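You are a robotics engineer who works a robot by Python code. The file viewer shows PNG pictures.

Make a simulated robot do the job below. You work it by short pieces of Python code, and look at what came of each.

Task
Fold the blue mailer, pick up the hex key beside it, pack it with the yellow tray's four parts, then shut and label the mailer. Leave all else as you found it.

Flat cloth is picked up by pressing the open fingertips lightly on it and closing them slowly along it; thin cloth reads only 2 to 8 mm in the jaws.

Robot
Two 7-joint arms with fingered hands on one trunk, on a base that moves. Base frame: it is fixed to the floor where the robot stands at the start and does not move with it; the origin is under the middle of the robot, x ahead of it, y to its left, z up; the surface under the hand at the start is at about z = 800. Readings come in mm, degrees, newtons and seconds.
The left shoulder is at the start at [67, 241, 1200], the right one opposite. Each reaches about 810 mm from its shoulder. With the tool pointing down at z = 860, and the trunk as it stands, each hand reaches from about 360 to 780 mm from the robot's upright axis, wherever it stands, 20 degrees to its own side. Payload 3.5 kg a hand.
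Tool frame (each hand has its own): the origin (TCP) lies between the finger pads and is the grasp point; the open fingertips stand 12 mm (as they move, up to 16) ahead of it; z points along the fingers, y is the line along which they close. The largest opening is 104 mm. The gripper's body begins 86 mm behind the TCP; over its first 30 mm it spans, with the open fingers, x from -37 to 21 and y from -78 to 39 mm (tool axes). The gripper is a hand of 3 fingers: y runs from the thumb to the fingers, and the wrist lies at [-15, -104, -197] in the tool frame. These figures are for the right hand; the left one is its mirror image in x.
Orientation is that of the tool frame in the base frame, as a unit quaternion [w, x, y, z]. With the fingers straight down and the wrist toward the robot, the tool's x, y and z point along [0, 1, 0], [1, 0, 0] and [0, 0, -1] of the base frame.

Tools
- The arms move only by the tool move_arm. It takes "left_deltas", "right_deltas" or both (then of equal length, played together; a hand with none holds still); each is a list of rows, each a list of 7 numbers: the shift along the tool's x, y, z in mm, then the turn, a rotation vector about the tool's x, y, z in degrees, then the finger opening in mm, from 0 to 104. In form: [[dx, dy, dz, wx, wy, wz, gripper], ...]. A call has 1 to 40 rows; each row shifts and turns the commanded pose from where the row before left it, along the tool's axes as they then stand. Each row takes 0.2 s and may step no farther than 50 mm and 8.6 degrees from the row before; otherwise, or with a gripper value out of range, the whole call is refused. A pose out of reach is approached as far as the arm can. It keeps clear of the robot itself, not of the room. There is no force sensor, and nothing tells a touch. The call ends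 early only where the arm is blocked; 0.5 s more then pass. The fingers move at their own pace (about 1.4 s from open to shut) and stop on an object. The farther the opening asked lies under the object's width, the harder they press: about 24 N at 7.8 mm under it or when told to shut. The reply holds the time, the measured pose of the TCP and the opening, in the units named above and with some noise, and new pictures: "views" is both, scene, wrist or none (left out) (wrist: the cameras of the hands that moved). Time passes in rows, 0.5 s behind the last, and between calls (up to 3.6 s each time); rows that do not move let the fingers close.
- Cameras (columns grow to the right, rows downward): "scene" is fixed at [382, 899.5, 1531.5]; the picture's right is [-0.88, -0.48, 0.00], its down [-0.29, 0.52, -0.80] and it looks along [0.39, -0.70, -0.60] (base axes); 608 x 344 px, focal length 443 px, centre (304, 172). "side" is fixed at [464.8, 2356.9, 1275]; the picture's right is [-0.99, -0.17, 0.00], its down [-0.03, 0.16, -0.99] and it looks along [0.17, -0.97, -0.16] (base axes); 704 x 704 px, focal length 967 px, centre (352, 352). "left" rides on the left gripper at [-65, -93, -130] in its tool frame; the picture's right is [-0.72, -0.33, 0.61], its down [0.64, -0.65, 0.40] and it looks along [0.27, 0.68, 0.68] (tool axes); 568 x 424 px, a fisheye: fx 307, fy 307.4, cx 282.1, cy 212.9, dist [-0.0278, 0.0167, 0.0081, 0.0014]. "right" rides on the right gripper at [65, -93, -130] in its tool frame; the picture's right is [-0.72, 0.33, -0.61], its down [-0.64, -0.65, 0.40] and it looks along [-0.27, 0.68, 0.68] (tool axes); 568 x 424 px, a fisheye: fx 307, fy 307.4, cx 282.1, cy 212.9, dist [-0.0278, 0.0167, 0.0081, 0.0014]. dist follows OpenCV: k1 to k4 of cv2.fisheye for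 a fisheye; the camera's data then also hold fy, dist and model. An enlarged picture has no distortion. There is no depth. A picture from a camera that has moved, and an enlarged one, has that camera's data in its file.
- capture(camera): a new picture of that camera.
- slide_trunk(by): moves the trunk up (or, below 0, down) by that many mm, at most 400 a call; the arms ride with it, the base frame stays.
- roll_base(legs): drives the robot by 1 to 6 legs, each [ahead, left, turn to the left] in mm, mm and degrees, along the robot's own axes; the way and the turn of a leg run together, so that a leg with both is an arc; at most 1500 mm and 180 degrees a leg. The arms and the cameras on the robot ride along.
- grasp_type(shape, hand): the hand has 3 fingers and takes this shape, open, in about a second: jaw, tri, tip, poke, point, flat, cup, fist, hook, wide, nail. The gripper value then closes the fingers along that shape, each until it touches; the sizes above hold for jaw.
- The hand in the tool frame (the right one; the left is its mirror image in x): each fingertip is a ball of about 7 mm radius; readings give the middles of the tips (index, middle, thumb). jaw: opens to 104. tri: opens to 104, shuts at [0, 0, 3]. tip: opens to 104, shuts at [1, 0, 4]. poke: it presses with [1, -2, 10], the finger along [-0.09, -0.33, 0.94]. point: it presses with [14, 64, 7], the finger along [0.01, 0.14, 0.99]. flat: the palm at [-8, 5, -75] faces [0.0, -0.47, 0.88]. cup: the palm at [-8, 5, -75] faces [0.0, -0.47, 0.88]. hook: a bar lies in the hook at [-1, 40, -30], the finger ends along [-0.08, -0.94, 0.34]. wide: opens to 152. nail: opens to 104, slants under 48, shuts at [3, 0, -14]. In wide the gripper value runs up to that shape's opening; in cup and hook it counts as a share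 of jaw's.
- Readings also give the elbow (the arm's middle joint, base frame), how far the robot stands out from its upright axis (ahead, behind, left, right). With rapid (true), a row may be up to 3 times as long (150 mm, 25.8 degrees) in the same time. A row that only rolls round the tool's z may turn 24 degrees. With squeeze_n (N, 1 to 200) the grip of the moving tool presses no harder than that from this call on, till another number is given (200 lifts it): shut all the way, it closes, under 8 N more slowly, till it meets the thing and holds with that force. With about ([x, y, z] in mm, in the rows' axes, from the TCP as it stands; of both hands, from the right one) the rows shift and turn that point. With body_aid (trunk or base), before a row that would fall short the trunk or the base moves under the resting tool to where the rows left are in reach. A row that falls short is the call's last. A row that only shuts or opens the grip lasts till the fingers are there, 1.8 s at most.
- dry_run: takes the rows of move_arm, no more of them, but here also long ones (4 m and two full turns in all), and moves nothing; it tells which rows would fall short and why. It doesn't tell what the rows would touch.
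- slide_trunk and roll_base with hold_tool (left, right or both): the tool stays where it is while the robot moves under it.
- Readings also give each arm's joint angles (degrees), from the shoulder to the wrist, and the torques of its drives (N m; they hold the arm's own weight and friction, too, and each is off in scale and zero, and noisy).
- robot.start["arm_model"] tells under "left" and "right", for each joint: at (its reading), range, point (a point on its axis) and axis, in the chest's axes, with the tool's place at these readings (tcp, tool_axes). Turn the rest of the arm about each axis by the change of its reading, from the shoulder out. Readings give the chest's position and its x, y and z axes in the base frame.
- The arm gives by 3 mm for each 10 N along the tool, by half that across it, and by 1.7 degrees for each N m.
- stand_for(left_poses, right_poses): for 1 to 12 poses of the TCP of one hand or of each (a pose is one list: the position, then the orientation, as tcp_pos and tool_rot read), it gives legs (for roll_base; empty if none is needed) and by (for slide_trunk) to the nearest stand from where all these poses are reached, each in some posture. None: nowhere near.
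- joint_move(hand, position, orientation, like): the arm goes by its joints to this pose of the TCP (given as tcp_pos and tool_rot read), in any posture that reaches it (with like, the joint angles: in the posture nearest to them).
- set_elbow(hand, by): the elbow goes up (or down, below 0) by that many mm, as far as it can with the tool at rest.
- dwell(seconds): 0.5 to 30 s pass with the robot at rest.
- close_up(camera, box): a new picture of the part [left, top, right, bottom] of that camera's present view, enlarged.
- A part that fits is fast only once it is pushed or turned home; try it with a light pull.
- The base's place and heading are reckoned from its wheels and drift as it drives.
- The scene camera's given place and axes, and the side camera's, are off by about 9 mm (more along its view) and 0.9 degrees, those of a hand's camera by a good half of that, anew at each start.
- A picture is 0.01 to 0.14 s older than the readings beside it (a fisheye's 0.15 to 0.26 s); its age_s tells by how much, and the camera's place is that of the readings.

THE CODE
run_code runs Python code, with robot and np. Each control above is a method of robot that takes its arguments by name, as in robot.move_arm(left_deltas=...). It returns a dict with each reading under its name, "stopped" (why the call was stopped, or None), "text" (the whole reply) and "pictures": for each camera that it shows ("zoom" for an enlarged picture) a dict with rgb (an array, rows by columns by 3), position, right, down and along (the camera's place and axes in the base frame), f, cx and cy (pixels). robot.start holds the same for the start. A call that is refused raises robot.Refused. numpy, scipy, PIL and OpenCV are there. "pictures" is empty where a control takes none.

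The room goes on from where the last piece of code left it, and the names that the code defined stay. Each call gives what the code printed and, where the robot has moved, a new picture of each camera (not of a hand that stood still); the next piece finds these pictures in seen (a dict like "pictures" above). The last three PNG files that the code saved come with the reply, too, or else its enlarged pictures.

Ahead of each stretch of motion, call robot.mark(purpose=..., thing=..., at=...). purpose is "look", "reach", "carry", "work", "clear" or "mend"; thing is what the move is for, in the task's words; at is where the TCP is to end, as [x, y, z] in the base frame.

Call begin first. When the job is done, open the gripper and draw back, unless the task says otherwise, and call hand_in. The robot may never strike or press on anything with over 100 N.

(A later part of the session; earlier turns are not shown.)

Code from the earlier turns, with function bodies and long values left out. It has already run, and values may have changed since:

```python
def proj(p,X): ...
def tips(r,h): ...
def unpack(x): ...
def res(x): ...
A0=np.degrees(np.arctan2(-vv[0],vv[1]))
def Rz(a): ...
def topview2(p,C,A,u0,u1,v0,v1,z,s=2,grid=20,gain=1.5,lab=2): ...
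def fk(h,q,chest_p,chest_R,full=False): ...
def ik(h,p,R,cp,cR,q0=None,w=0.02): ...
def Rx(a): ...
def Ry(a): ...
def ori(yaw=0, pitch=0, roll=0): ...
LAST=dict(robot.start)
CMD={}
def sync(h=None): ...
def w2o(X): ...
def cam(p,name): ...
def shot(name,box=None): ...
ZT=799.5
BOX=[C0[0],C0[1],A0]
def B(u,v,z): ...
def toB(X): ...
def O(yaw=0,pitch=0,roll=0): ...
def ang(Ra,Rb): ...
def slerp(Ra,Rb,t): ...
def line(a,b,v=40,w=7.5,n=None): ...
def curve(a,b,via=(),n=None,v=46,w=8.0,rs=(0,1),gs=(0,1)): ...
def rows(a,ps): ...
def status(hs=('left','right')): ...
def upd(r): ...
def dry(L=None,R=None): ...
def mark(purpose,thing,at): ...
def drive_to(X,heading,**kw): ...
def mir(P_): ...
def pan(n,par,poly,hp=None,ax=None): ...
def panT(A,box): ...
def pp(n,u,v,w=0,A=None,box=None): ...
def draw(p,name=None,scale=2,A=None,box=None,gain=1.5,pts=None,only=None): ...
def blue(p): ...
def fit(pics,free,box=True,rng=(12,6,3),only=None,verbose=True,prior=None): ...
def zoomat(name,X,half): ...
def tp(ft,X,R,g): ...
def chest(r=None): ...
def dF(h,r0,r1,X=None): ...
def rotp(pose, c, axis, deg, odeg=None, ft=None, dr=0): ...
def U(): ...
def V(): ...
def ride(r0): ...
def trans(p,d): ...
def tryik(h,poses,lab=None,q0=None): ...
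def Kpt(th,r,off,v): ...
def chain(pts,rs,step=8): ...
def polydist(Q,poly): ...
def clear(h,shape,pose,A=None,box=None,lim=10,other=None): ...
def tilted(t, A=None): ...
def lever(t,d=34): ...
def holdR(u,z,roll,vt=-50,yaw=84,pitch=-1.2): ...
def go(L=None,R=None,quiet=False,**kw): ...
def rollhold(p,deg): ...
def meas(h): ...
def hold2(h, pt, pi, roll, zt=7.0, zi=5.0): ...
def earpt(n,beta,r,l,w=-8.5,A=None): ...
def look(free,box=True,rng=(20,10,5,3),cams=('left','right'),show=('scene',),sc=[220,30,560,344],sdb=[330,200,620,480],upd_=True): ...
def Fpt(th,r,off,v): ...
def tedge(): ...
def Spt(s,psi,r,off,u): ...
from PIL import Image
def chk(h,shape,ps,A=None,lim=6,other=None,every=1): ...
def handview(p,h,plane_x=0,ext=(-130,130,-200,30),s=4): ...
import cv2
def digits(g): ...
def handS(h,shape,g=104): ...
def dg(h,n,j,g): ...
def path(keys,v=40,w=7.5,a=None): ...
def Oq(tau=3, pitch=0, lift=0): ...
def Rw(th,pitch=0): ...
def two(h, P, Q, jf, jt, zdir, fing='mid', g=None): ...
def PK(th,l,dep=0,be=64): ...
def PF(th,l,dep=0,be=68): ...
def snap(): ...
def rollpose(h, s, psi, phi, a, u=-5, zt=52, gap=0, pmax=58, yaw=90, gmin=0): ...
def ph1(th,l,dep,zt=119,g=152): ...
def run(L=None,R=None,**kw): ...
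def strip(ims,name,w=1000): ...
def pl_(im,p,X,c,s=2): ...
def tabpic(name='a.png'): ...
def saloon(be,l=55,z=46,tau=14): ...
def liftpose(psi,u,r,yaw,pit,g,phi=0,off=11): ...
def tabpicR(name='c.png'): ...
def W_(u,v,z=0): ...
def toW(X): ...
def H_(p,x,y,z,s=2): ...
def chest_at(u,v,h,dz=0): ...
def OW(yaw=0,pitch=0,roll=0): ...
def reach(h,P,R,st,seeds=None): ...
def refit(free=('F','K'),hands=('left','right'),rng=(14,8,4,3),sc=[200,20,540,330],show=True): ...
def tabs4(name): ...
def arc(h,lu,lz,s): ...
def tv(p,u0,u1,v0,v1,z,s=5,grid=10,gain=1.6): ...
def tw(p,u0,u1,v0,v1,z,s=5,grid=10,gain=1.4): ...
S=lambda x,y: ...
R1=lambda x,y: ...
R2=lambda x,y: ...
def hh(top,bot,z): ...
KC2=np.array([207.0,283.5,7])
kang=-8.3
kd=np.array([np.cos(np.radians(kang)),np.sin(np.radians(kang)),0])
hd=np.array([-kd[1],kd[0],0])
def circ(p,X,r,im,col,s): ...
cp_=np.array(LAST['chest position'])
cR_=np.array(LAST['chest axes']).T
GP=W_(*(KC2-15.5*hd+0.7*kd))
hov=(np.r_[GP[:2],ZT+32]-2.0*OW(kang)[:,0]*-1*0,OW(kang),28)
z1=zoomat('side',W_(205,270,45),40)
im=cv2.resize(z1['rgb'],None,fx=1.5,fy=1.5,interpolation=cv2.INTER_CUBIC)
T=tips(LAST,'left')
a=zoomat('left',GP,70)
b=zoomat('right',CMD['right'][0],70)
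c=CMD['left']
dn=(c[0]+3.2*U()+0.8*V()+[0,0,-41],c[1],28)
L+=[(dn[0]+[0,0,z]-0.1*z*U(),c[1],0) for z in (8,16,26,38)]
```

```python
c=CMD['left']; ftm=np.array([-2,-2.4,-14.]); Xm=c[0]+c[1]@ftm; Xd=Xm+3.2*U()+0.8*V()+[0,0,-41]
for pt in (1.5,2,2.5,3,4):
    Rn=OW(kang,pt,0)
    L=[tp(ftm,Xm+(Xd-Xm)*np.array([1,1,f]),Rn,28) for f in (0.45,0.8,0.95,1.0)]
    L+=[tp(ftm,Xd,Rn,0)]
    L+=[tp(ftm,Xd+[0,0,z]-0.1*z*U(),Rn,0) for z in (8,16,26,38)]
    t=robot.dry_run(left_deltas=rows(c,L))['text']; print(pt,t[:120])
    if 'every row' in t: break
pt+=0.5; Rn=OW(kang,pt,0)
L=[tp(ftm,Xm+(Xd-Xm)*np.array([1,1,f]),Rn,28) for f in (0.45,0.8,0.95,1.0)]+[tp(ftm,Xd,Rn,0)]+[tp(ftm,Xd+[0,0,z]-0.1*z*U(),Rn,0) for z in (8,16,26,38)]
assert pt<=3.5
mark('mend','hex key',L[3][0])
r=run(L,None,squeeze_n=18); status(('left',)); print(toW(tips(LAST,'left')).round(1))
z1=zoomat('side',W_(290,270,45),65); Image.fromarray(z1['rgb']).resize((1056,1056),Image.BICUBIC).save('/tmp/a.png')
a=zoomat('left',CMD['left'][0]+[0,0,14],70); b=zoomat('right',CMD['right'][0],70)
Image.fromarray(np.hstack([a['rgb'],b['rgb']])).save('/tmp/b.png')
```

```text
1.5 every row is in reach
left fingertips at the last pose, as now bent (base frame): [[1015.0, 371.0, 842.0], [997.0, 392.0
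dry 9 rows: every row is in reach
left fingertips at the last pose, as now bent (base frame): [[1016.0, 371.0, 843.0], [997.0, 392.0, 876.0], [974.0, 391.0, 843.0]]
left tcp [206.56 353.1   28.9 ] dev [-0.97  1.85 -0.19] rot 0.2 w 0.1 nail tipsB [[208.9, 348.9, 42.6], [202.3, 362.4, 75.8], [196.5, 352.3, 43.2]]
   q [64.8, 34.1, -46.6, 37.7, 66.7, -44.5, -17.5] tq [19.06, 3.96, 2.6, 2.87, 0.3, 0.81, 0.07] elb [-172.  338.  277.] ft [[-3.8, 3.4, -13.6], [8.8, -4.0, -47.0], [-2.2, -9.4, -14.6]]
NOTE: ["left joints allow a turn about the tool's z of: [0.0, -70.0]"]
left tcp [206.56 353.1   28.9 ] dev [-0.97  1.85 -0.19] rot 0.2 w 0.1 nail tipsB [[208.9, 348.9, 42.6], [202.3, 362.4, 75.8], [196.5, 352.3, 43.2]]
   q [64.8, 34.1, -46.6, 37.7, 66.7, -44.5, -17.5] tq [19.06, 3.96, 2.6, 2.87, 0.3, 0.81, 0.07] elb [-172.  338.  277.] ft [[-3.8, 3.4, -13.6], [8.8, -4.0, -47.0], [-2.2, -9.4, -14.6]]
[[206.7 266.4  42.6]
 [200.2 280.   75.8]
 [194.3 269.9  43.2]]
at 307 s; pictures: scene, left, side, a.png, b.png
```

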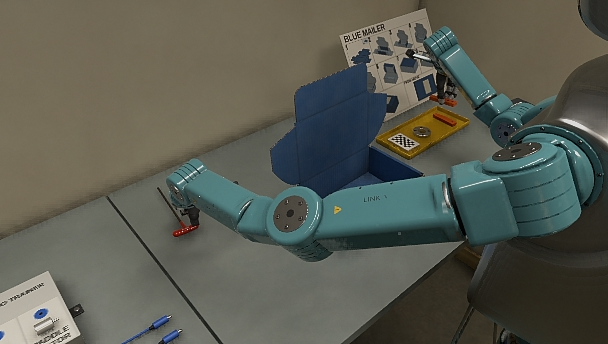

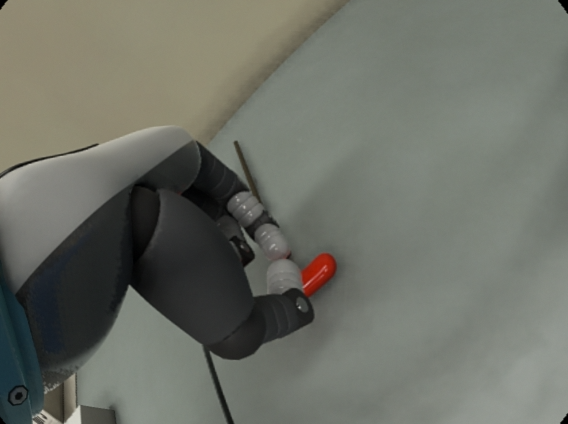

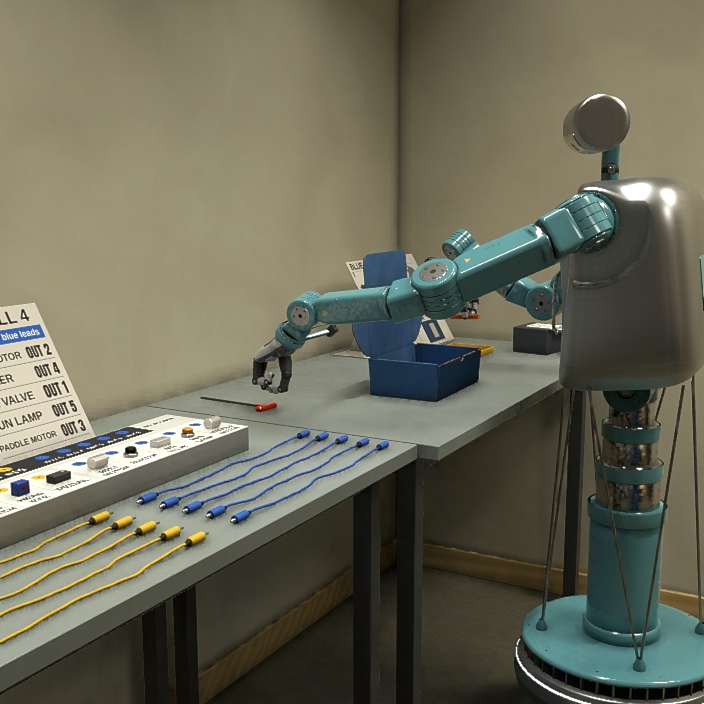

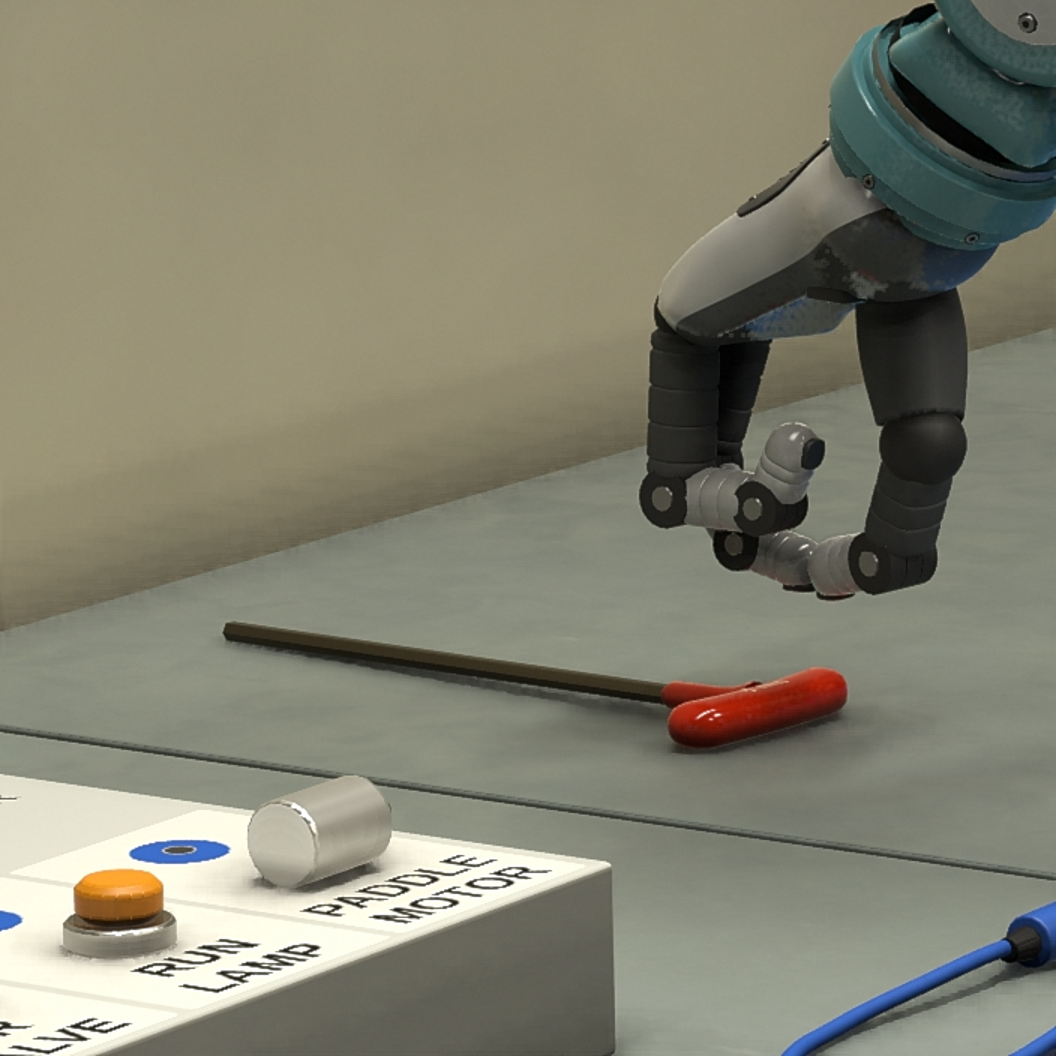

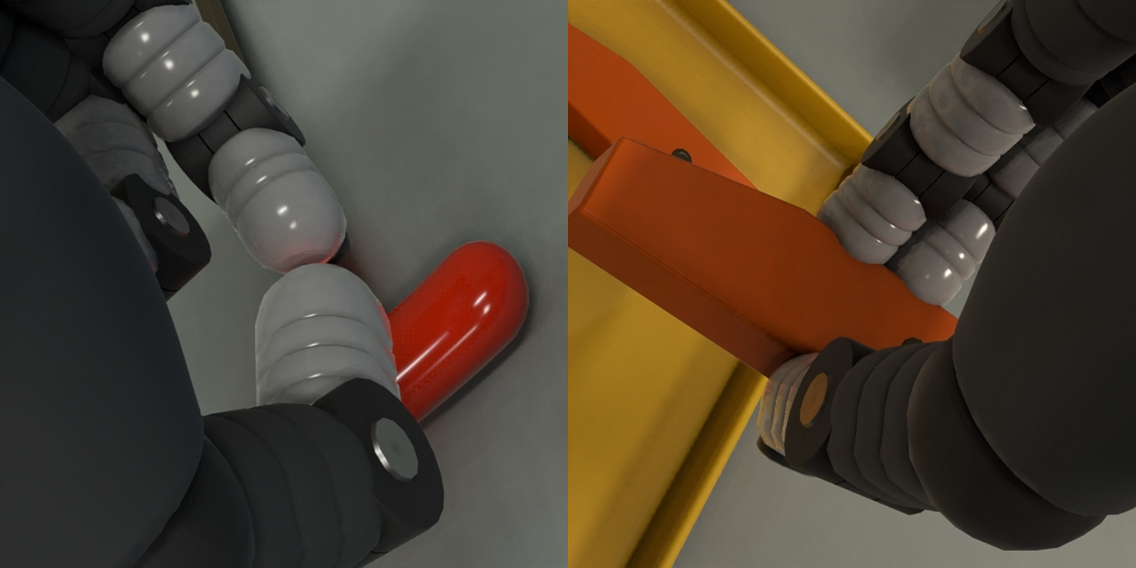

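```python
pl=zoomat('left',W_(280,275,7),100); ps=zoomat('scene',W_(200,300,7),75)
a=tw(pl,180,410,230,330,6,s=4); b=tw(ps,20,410,200,460,6,s=2.359)
Image.fromarray(np.hstack([a[:920],b[:920]])).save('/tmp/a.png')
for (u,v,dr) in [(139,305,-33),(150,300,-25),(145,285,-18)]:
    P=W_(u,v,-8); R=OW(dr+90); q,e=ik('left',P,R,cp_,cR_,[55,40,-30,50,40,-50,30]); print(u,v,dr,round(e,1),q.round(),clear('left','jaw',(P+[0,0,20],R,20),lim=40))
```

```text
139 305 -33 0.0 [ 50.  32. -36.  59.  10. -74.  72.] {'mid:table': 1.0, 'idx:table': 1.2, 'thb:table': 1.2}
150 300 -25 0.0 [ 55.  27. -38.  49.   8. -76.  79.] {'mid:table': 1.0, 'idx:table': 1.2, 'thb:table': 1.2}
145 285 -18 0.0 [ 57.  24. -39.  48.   7. -81.  86.] {'wrist:DL': 37.8, 'mid:table': 1.0, 'idx:table': 1.2, 'thb:table': 1.2}
at 307 s; pictures: a.png
```

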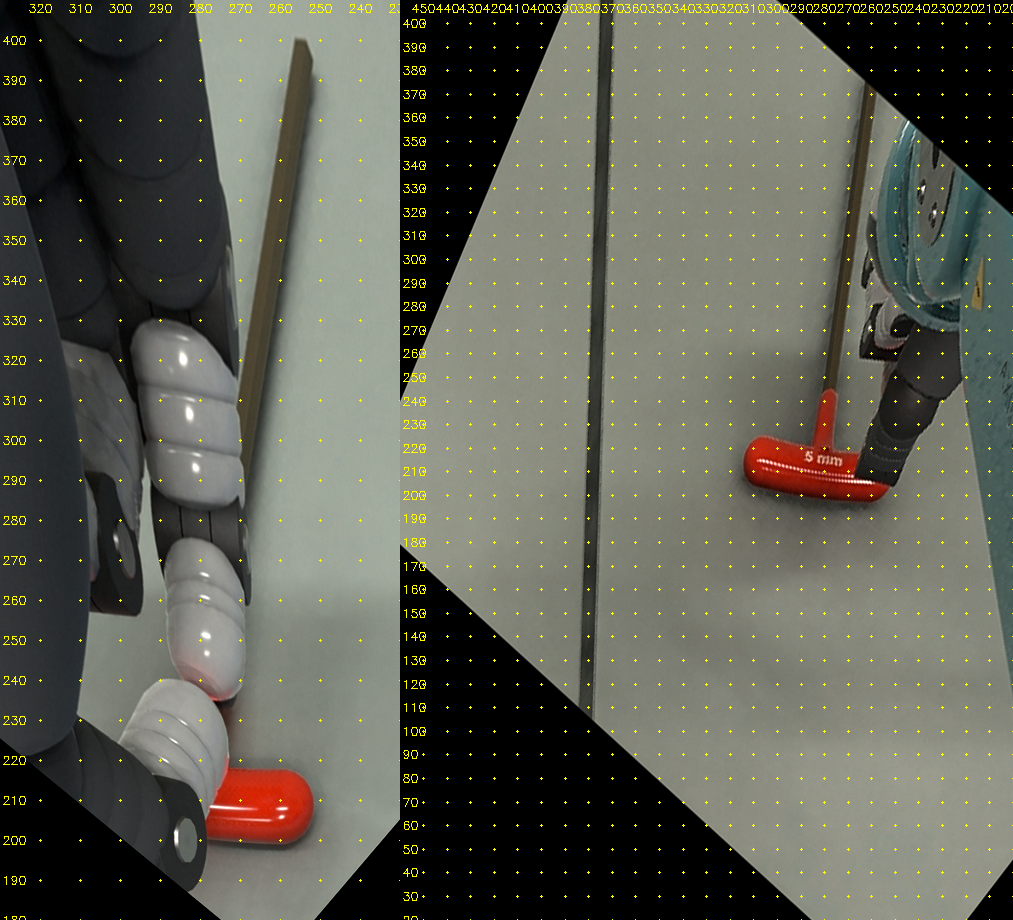

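```python
c=CMD['left']; Rn=OW(kang,2,0)
X0=Xd+1.5*U()+[0,0,4.3]
Xm=c[0]+c[1]@ftm
L=[tp(ftm,X0+[0,0,24],Rn,28),tp(ftm,X0+[0,0,20],Rn,28),tp(ftm,X0+[0,0,6],Rn,28),tp(ftm,X0,Rn,28)]
dd=np.cos(np.radians(168))*U()+np.sin(np.radians(168))*V()
for i,s in enumerate((8,22,44,70,96,118,133,140)):
    L.append(tp(ftm,X0+dd*s,OW(kang-14*s/140,2-2*s/140,0),28))
e=L[-1]; L.append((e[0]+4*U()+[0,0,8],e[1],28)); L.append((e[0]+8*U()+[0,0,30],Rz(4)@e[1],28))
mark('mend','hex key',e[0])
r=run(L,None); status(('left',)); print(toW(tips(LAST,'left')).round(1))
pl=zoomat('left',W_(150,285,7),130); ps=zoomat('scene',W_(150,290,7),60)
a=tw(pl,50,290,200,360,6,s=3.8); b=tw(ps,50,290,200,360,6,s=3.8)
Image.fromarray(np.hstack([a,b])).save('/tmp/a.png')
```

```text
dry 14 rows: every row is in reach
left fingertips at the last pose, as now bent (base frame): [[890.0, 441.0, 838.0], [891.0, 456.0, 872.0], [879.0, 451.0, 840.0]]
left tcp [ 84.73 382.51  25.9 ] dev [1.   2.78 0.6 ] rot 0.5 w 28.5 nail tipsB [[103.6, 373.9, 40.4], [83.5, 391.9, 72.9], [63.2, 387.5, 40.8]]
   q [41.8, 58.9, -40.9, 76.1, 74.9, -45.9, -15.4] tq [13.36, 8.52, 3.76, 2.02, 0.29, 0.77, 0.06] elb [-288.  435.  272.] ft [[-2.1, 20.7, -14.5], [8.8, -4.0, -47.0], [-2.0, -22.0, -15.0]]
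NOTE: ["left joints allow a turn about the tool's z of: [50.0, -140.0]"]
left tcp [ 84.73 382.51  25.9 ] dev [1.   2.78 0.6 ] rot 0.5 w 28.5 nail tipsB [[103.6, 373.9, 40.4], [83.5, 391.9, 72.9], [63.2, 387.5, 40.8]]
   q [41.8, 58.9, -40.9, 76.1, 74.9, -45.9, -15.4] tq [13.36, 8.52, 3.76, 2.02, 0.29, 0.77, 0.06] elb [-288.  435.  272.] ft [[-2.1, 20.7, -14.5], [8.8, -4.0, -47.0], [-2.0, -22.0, -15.0]]
[[101.5 291.8  40.4]
 [ 81.5 309.9  72.9]
 [ 61.1 305.6  40.8]]
at 310 s; pictures: scene, left, side, a.png
```

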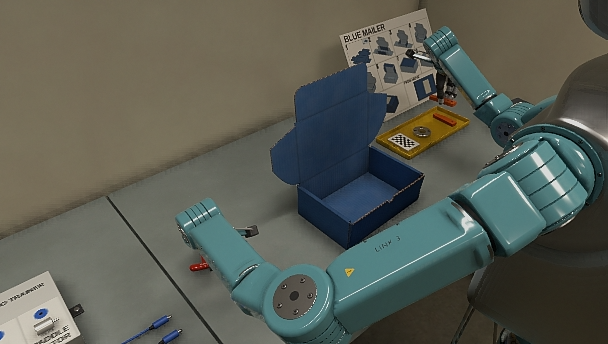

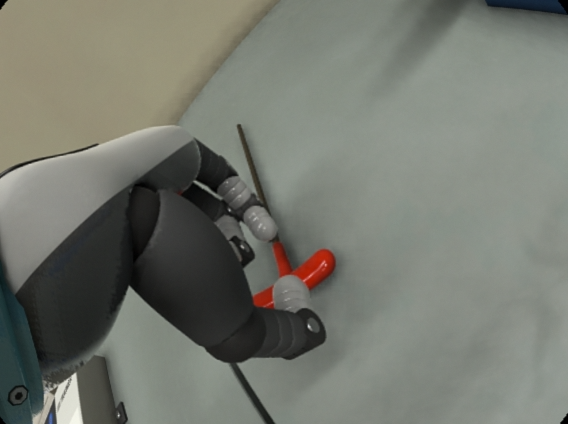

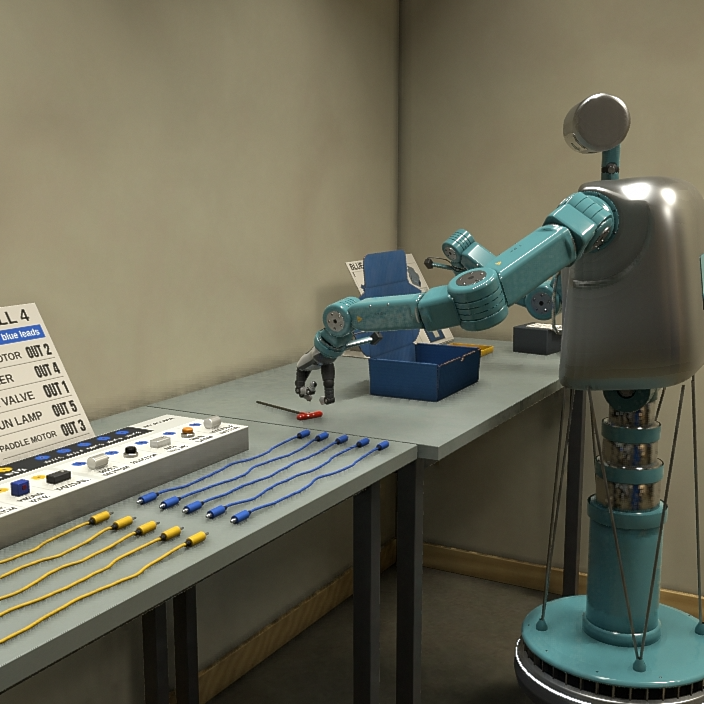

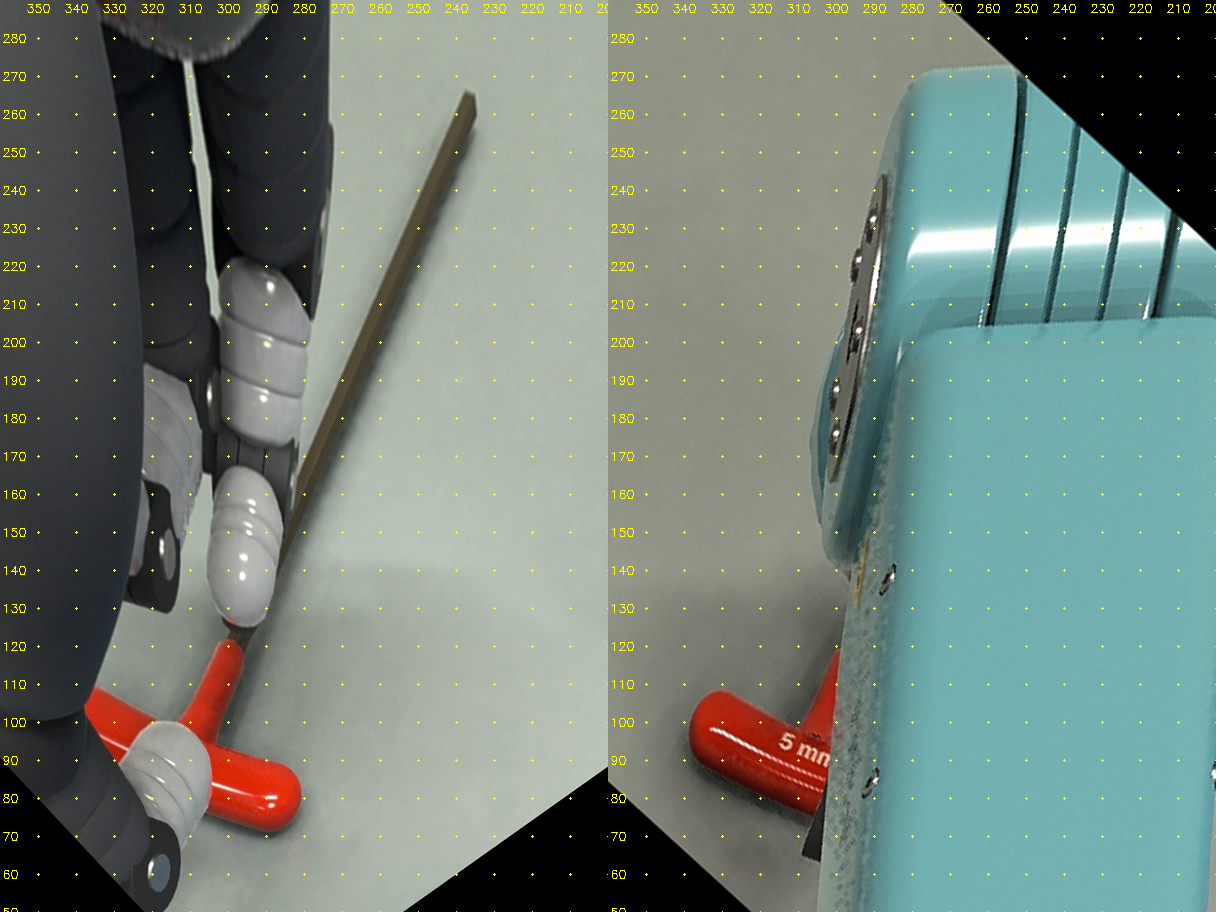

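```python
kang=-23.5; kd=np.array([np.cos(np.radians(kang)),np.sin(np.radians(kang)),0]); hd=np.array([-kd[1],kd[0],0])
KC3=np.array([89.3,312.6,6.2]); KG=KC3+68*kd
ftn=np.array([-2.4,-1.0,-14.5])
Rk=OW(kang+90)
hv=tp(ftn,W_(KG[0],KG[1],24),Rk,18)
sync('left')
L=curve(CMD['left'],hv,via=[W_(120,298,50),W_(KG[0],KG[1],40)],w=8.4,gs=(0.3,0.8))
mark('reach','hex key',tp(ftn,W_(KG[0],KG[1],6),Rk,18)[0])
r=run(L,None); status(('left',)); T=toW(tips(LAST,'left')); print(T.round(1),(T[0]+T[2])/2,KG)
pl=zoomat('left',W_(150,285,7),130); ps=zoomat('scene',W_(150,290,7),60)
a=tw(pl,60,290,200,360,5.3,s=3.8); b=tw(ps,60,290,200,360,5.3,s=3.8)
Image.fromarray(np.hstack([a,b])).save('/tmp/a.png')
z1=zoomat('side',W_(160,280,30),55); Image.fromarray(z1['rgb']).resize((1056,1056),Image.BICUBIC).save('/tmp/b.png')
```

```text
dry 11 rows: every row is in reach
left fingertips at the last pose, as now bent (base frame): [[964.0, 429.0, 822.0], [940.0, 417.0, 856.0], [936.0, 396.0, 824.0]]
left tcp [149.92 368.39   9.  ] dev [-2.06 -1.23 -0.5 ] rot 0.3 w 18.7 nail tipsB [[159.8, 381.8, 23.3], [140.4, 368.3, 56.0], [145.6, 352.5, 24.5]]
   q [57.0, 28.1, -41.9, 53.4, 11.1, -80.7, 82.0] tq [18.47, 3.47, 2.25, 3.71, -0.55, 0.21, 0.07] elb [-180.  314.  240.] ft [[-3.8, 16.2, -14.4], [8.8, -4.0, -47.0], [-2.3, -16.4, -15.4]]
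NOTE: ["left joints allow a turn about the tool's z of: [100.0, -20.0]"]
left tcp [149.92 368.39   9.  ] dev [-2.06 -1.23 -0.5 ] rot 0.3 w 18.7 nail tipsB [[159.8, 381.8, 23.3], [140.4, 368.3, 56.0], [145.6, 352.5, 24.5]]
   q [57.0, 28.1, -41.9, 53.4, 11.1, -80.7, 82.0] tq [18.47, 3.47, 2.25, 3.71, -0.55, 0.21, 0.07] elb [-180.  314.  240.] ft [[-3.8, 16.2, -14.4], [8.8, -4.0, -47.0], [-2.3, -16.4, -15.4]]
[[157.7 299.6  23.3]
 [138.2 286.1  56. ]
 [143.4 270.2  24.5]] [150.59 284.89  23.9 ] [151.66 285.49   6.2 ]
at 313 s; pictures: scene, left, side, a.png, b.png
```

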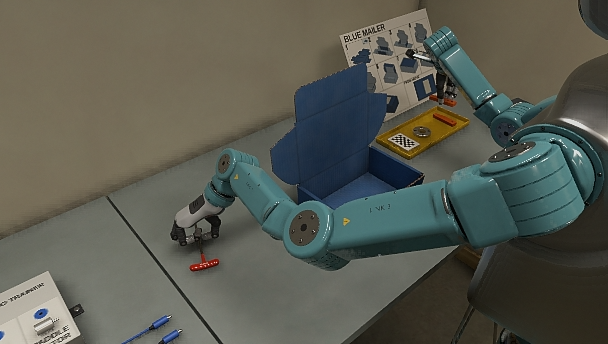

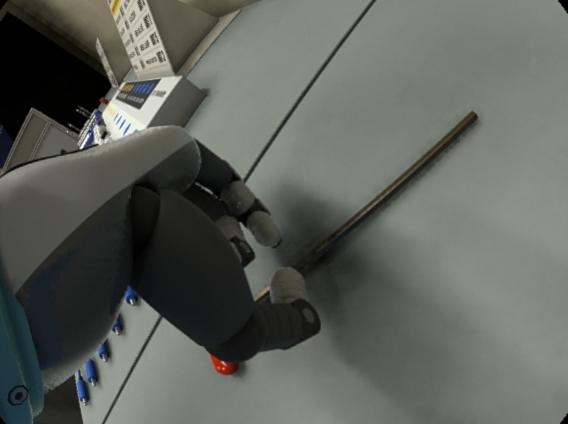

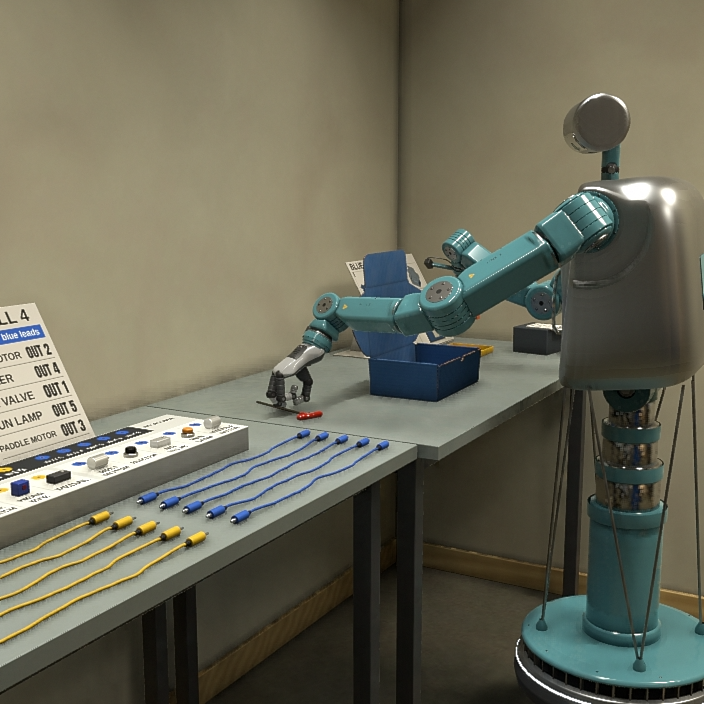

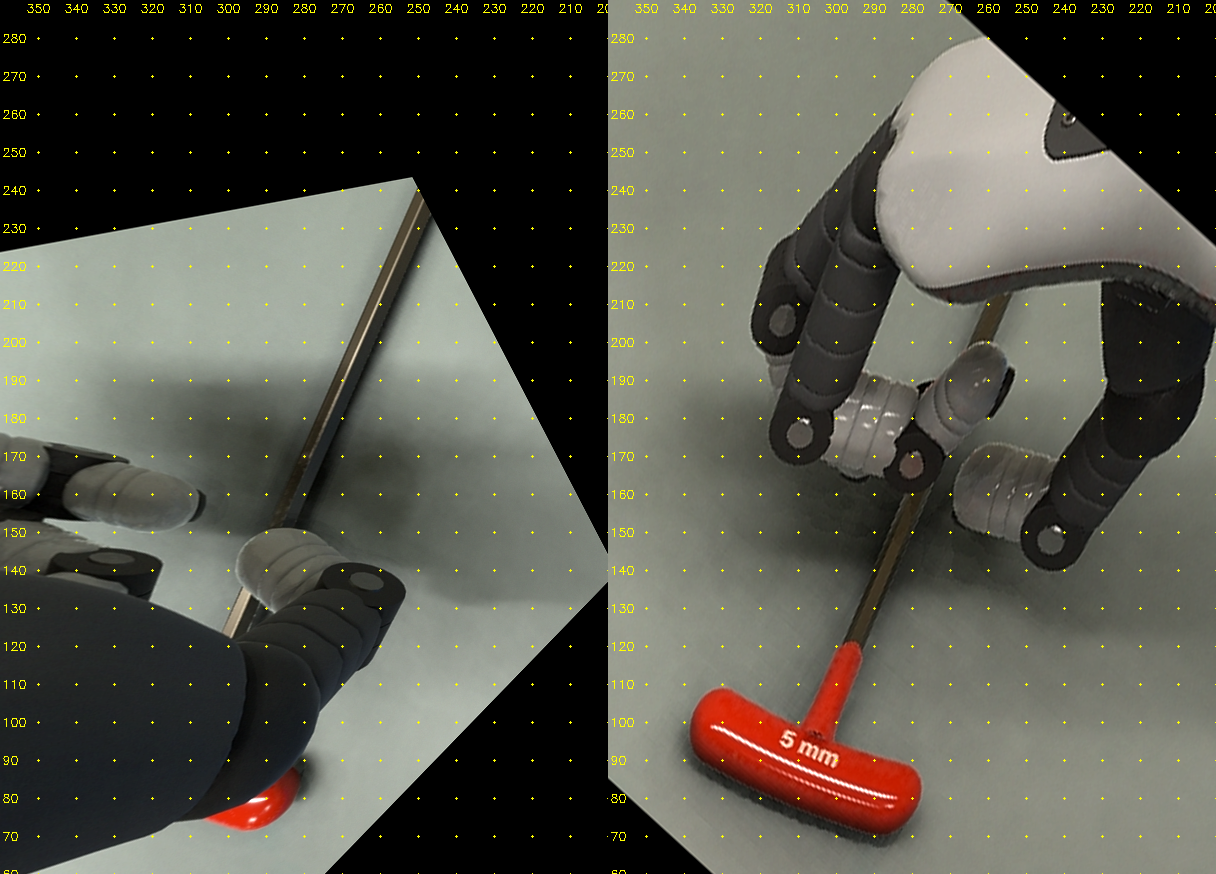

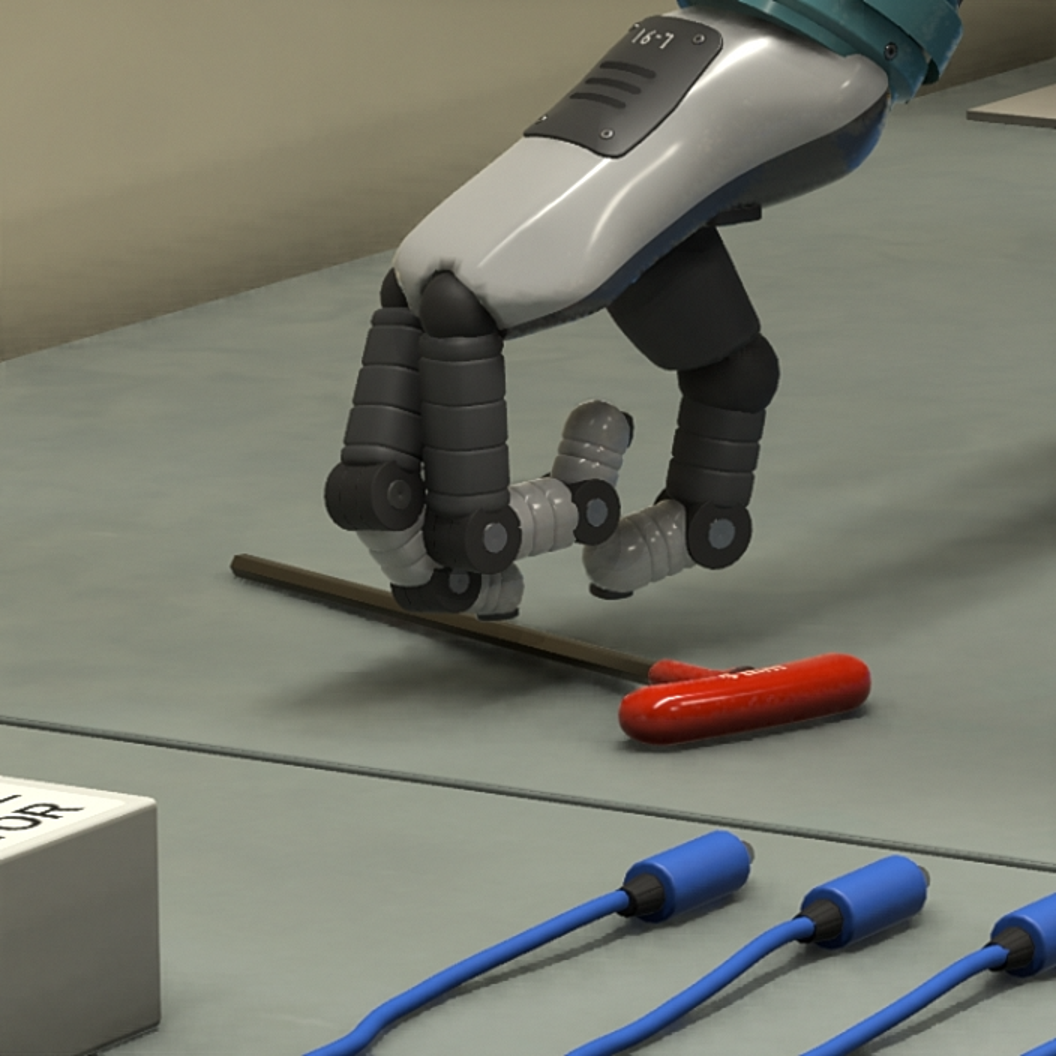

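```python
c=CMD['left']; P=c[0]+0.8*U()
L=[(P+[0,0,-9],c[1],17),(P+[0,0,-15],c[1],16),(P+[0,0,-17.5],c[1],16),(P+[0,0,-17.5],c[1],0)]+[(P+[0,0,-17.5+8*i],c[1],0) for i in range(1,6)]
mark('reach','hex key',L[2][0])
r=run(L,None,squeeze_n=6); status(('left',)); T=toW(tips(LAST,'left')); print(T.round(1))
z1=zoomat('side',W_(160,280,40),55); Image.fromarray(z1['rgb']).resize((1056,1056),Image.BICUBIC).save('/tmp/a.png')
a=zoomat('left',CMD['left'][0]+[0,0,14],70); b=zoomat('right',CMD['right'][0],70)
Image.fromarray(np.hstack([a['rgb'],b['rgb']])).save('/tmp/b.png')
```

```text
dry 9 rows: every row is in reach
left fingertips at the last pose, as now bent (base frame): [[962.0, 424.0, 845.0], [940.0, 417.0, 878.0], [940.0, 400.0, 846.0]]
left tcp [150.91 369.23  31.5 ] dev [-1.87 -0.39 -0.5 ] rot 0.3 w 0.4 nail tipsB [[156.1, 372.0, 44.6], [141.7, 369.3, 83.2], [150.2, 362.0, 46.2]]
   q [57.5, 29.4, -40.6, 57.4, 11.4, -84.5, 80.7] tq [18.74, 3.78, 2.39, 4.07, -0.53, 0.08, 0.04] elb [-182.  320.  243.] ft [[-3.7, 4.5, -13.1], [8.5, -3.8, -51.7], [-2.2, -7.0, -14.7]]
NOTE: ["left joints allow a turn about the tool's z of: [110.0, -30.0]"]
left tcp [150.91 369.23  31.5 ] dev [-1.87 -0.39 -0.5 ] rot 0.3 w 0.4 nail tipsB [[156.1, 372.0, 44.6], [141.7, 369.3, 83.2], [150.2, 362.0, 46.2]]
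   q [57.5, 29.4, -40.6, 57.4, 11.4, -84.5, 80.7] tq [18.74, 3.78, 2.39, 4.07, -0.53, 0.08, 0.04] elb [-182.  320.  243.] ft [[-3.7, 4.5, -13.1], [8.5, -3.8, -51.7], [-2.2, -7.0, -14.7]]
[[154.  289.7  44.6]
 [139.6 287.1  83.2]
 [148.1 279.7  46.2]]
at 316 s; pictures: scene, left, side, a.png, b.png
```

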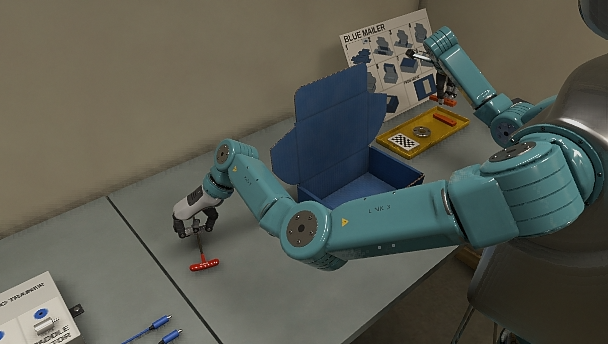

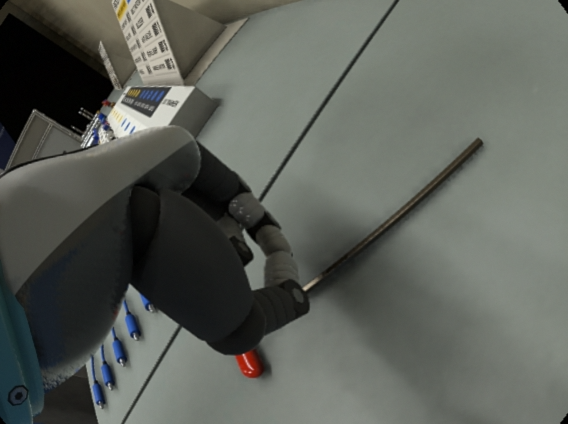

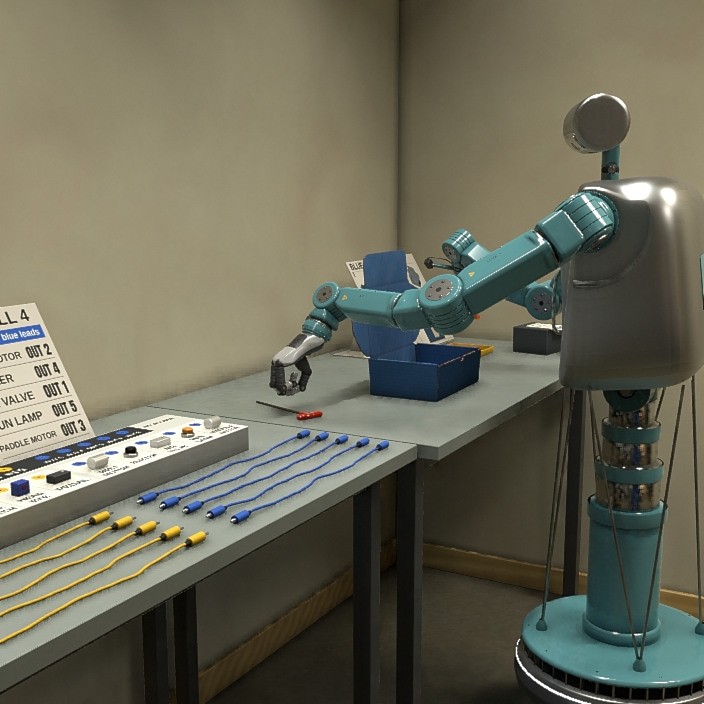

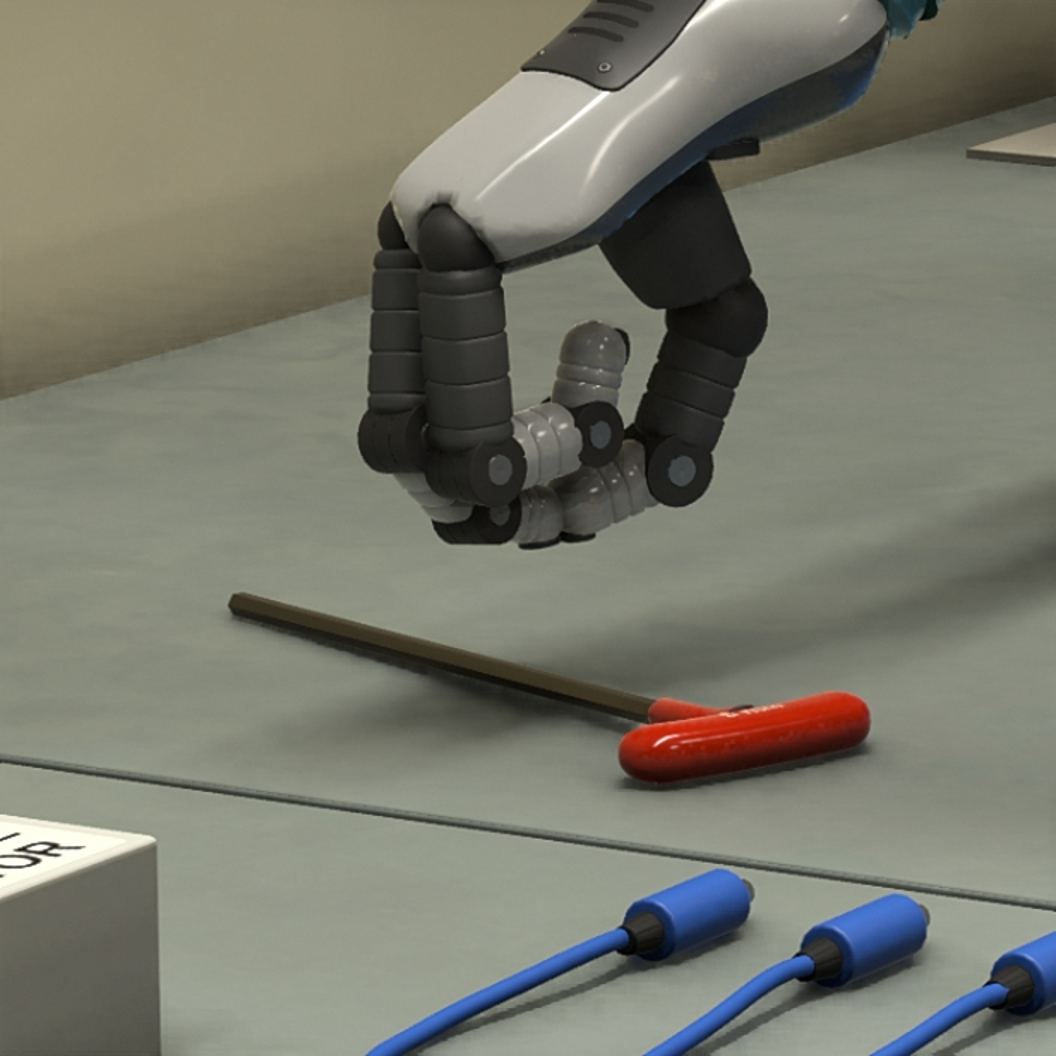

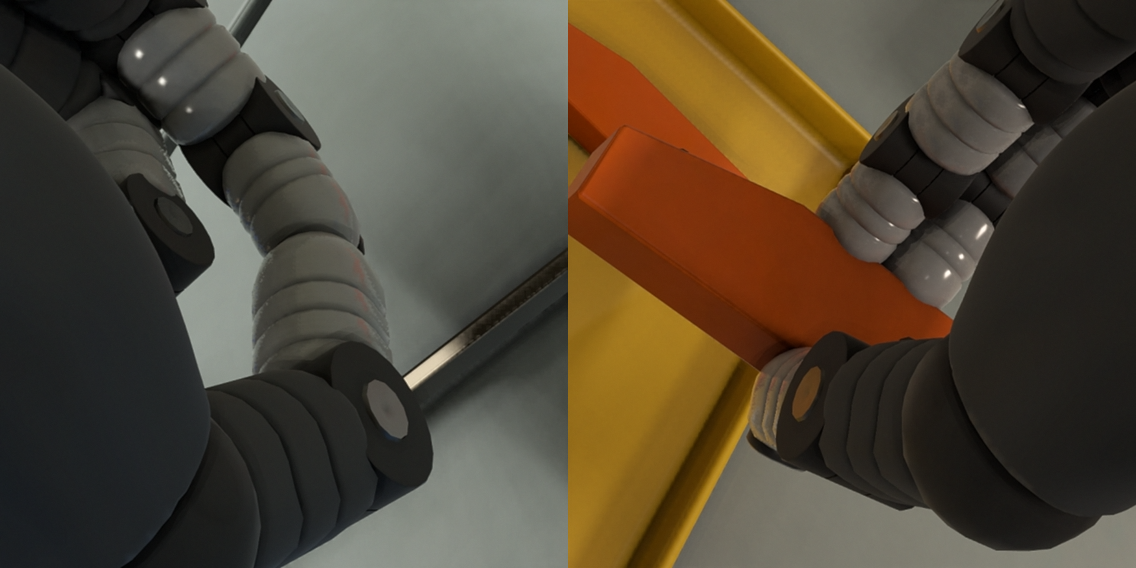

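```python
KC3=np.array([89.3,311.6,6.2]); KG=KC3+26.5*kd
c=CMD['left']; off=np.array([1.5,0.5,0])@Rz(BOX[2]).T
def nk(z,g): 
    p=tp(ftn,W_(KG[0],KG[1],0),c[1],g); return (np.r_[(p[0]+off)[:2],ZT+z],c[1],g)
L=curve(c,nk(10,21),via=[nk(28,21)[0]],n=4,gs=(0,0.6))+[nk(0,20),nk(-5,20),nk(-7,20)]
mark('mend','hex key',L[-1][0])
r=run(L,None); status(('left',)); T=toW(tips(LAST,'left')); print(T.round(1),(T[0]+T[2])/2,KG)
def both(X):
    return np.hstack([cv2.resize(zoomat('side',X,30)['rgb'],(568,568),interpolation=cv2.INTER_AREA),np.clip(zoomat('left',X,55)['rgb']*1.5,0,255).astype(np.uint8)])
Image.fromarray(both(W_(KG[0],KG[1],12))).save('/tmp/a.png')
ps=zoomat('scene',W_(KG[0],KG[1],12),51); Image.fromarray(np.clip(ps['rgb']*1.5,0,255).astype(np.uint8)).resize((1216,688),Image.BICUBIC).save('/tmp/b.png')
```

```text
dry 7 rows: every row is in reach
left fingertips at the last pose, as now bent (base frame): [[924.0, 441.0, 805.0], [909.0, 443.0, 843.0], [916.0, 434.0, 807.0]]
left tcp [114.89 384.38  -5.4 ] dev [-0.48 -1.15  1.6 ] rot 0.2 w 19.9 nail tipsB [[124.1, 398.8, 8.0], [106.6, 385.4, 43.3], [109.3, 367.5, 8.9]]
   q [48.6, 33.9, -38.9, 65.1, 11.3, -82.9, 83.7] tq [15.48, 4.17, 2.13, 3.34, -0.32, 0.34, 0.15] elb [-214.  338.  224.] ft [[-2.8, 16.8, -13.4], [8.1, -2.5, -48.7], [-1.5, -17.7, -14.3]]
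NOTE: ["left joints allow a turn about the tool's z of: [110.0, -40.0]"]
left tcp [114.89 384.38  -5.4 ] dev [-0.48 -1.15  1.6 ] rot 0.2 w 19.9 nail tipsB [[124.1, 398.8, 8.0], [106.6, 385.4, 43.3], [109.3, 367.5, 8.9]]
   q [48.6, 33.9, -38.9, 65.1, 11.3, -82.9, 83.7] tq [15.48, 4.17, 2.13, 3.34, -0.32, 0.34, 0.15] elb [-214.  338.  224.] ft [[-2.8, 16.8, -13.4], [8.1, -2.5, -48.7], [-1.5, -17.7, -14.3]]
[[122.1 316.6   8. ]
 [104.5 303.3  43.3]
 [107.2 285.4   8.9]] [114.64 301.02   8.45] [113.6  301.03   6.2 ]
at 318 s; pictures: scene, left, side, a.png, b.png
```

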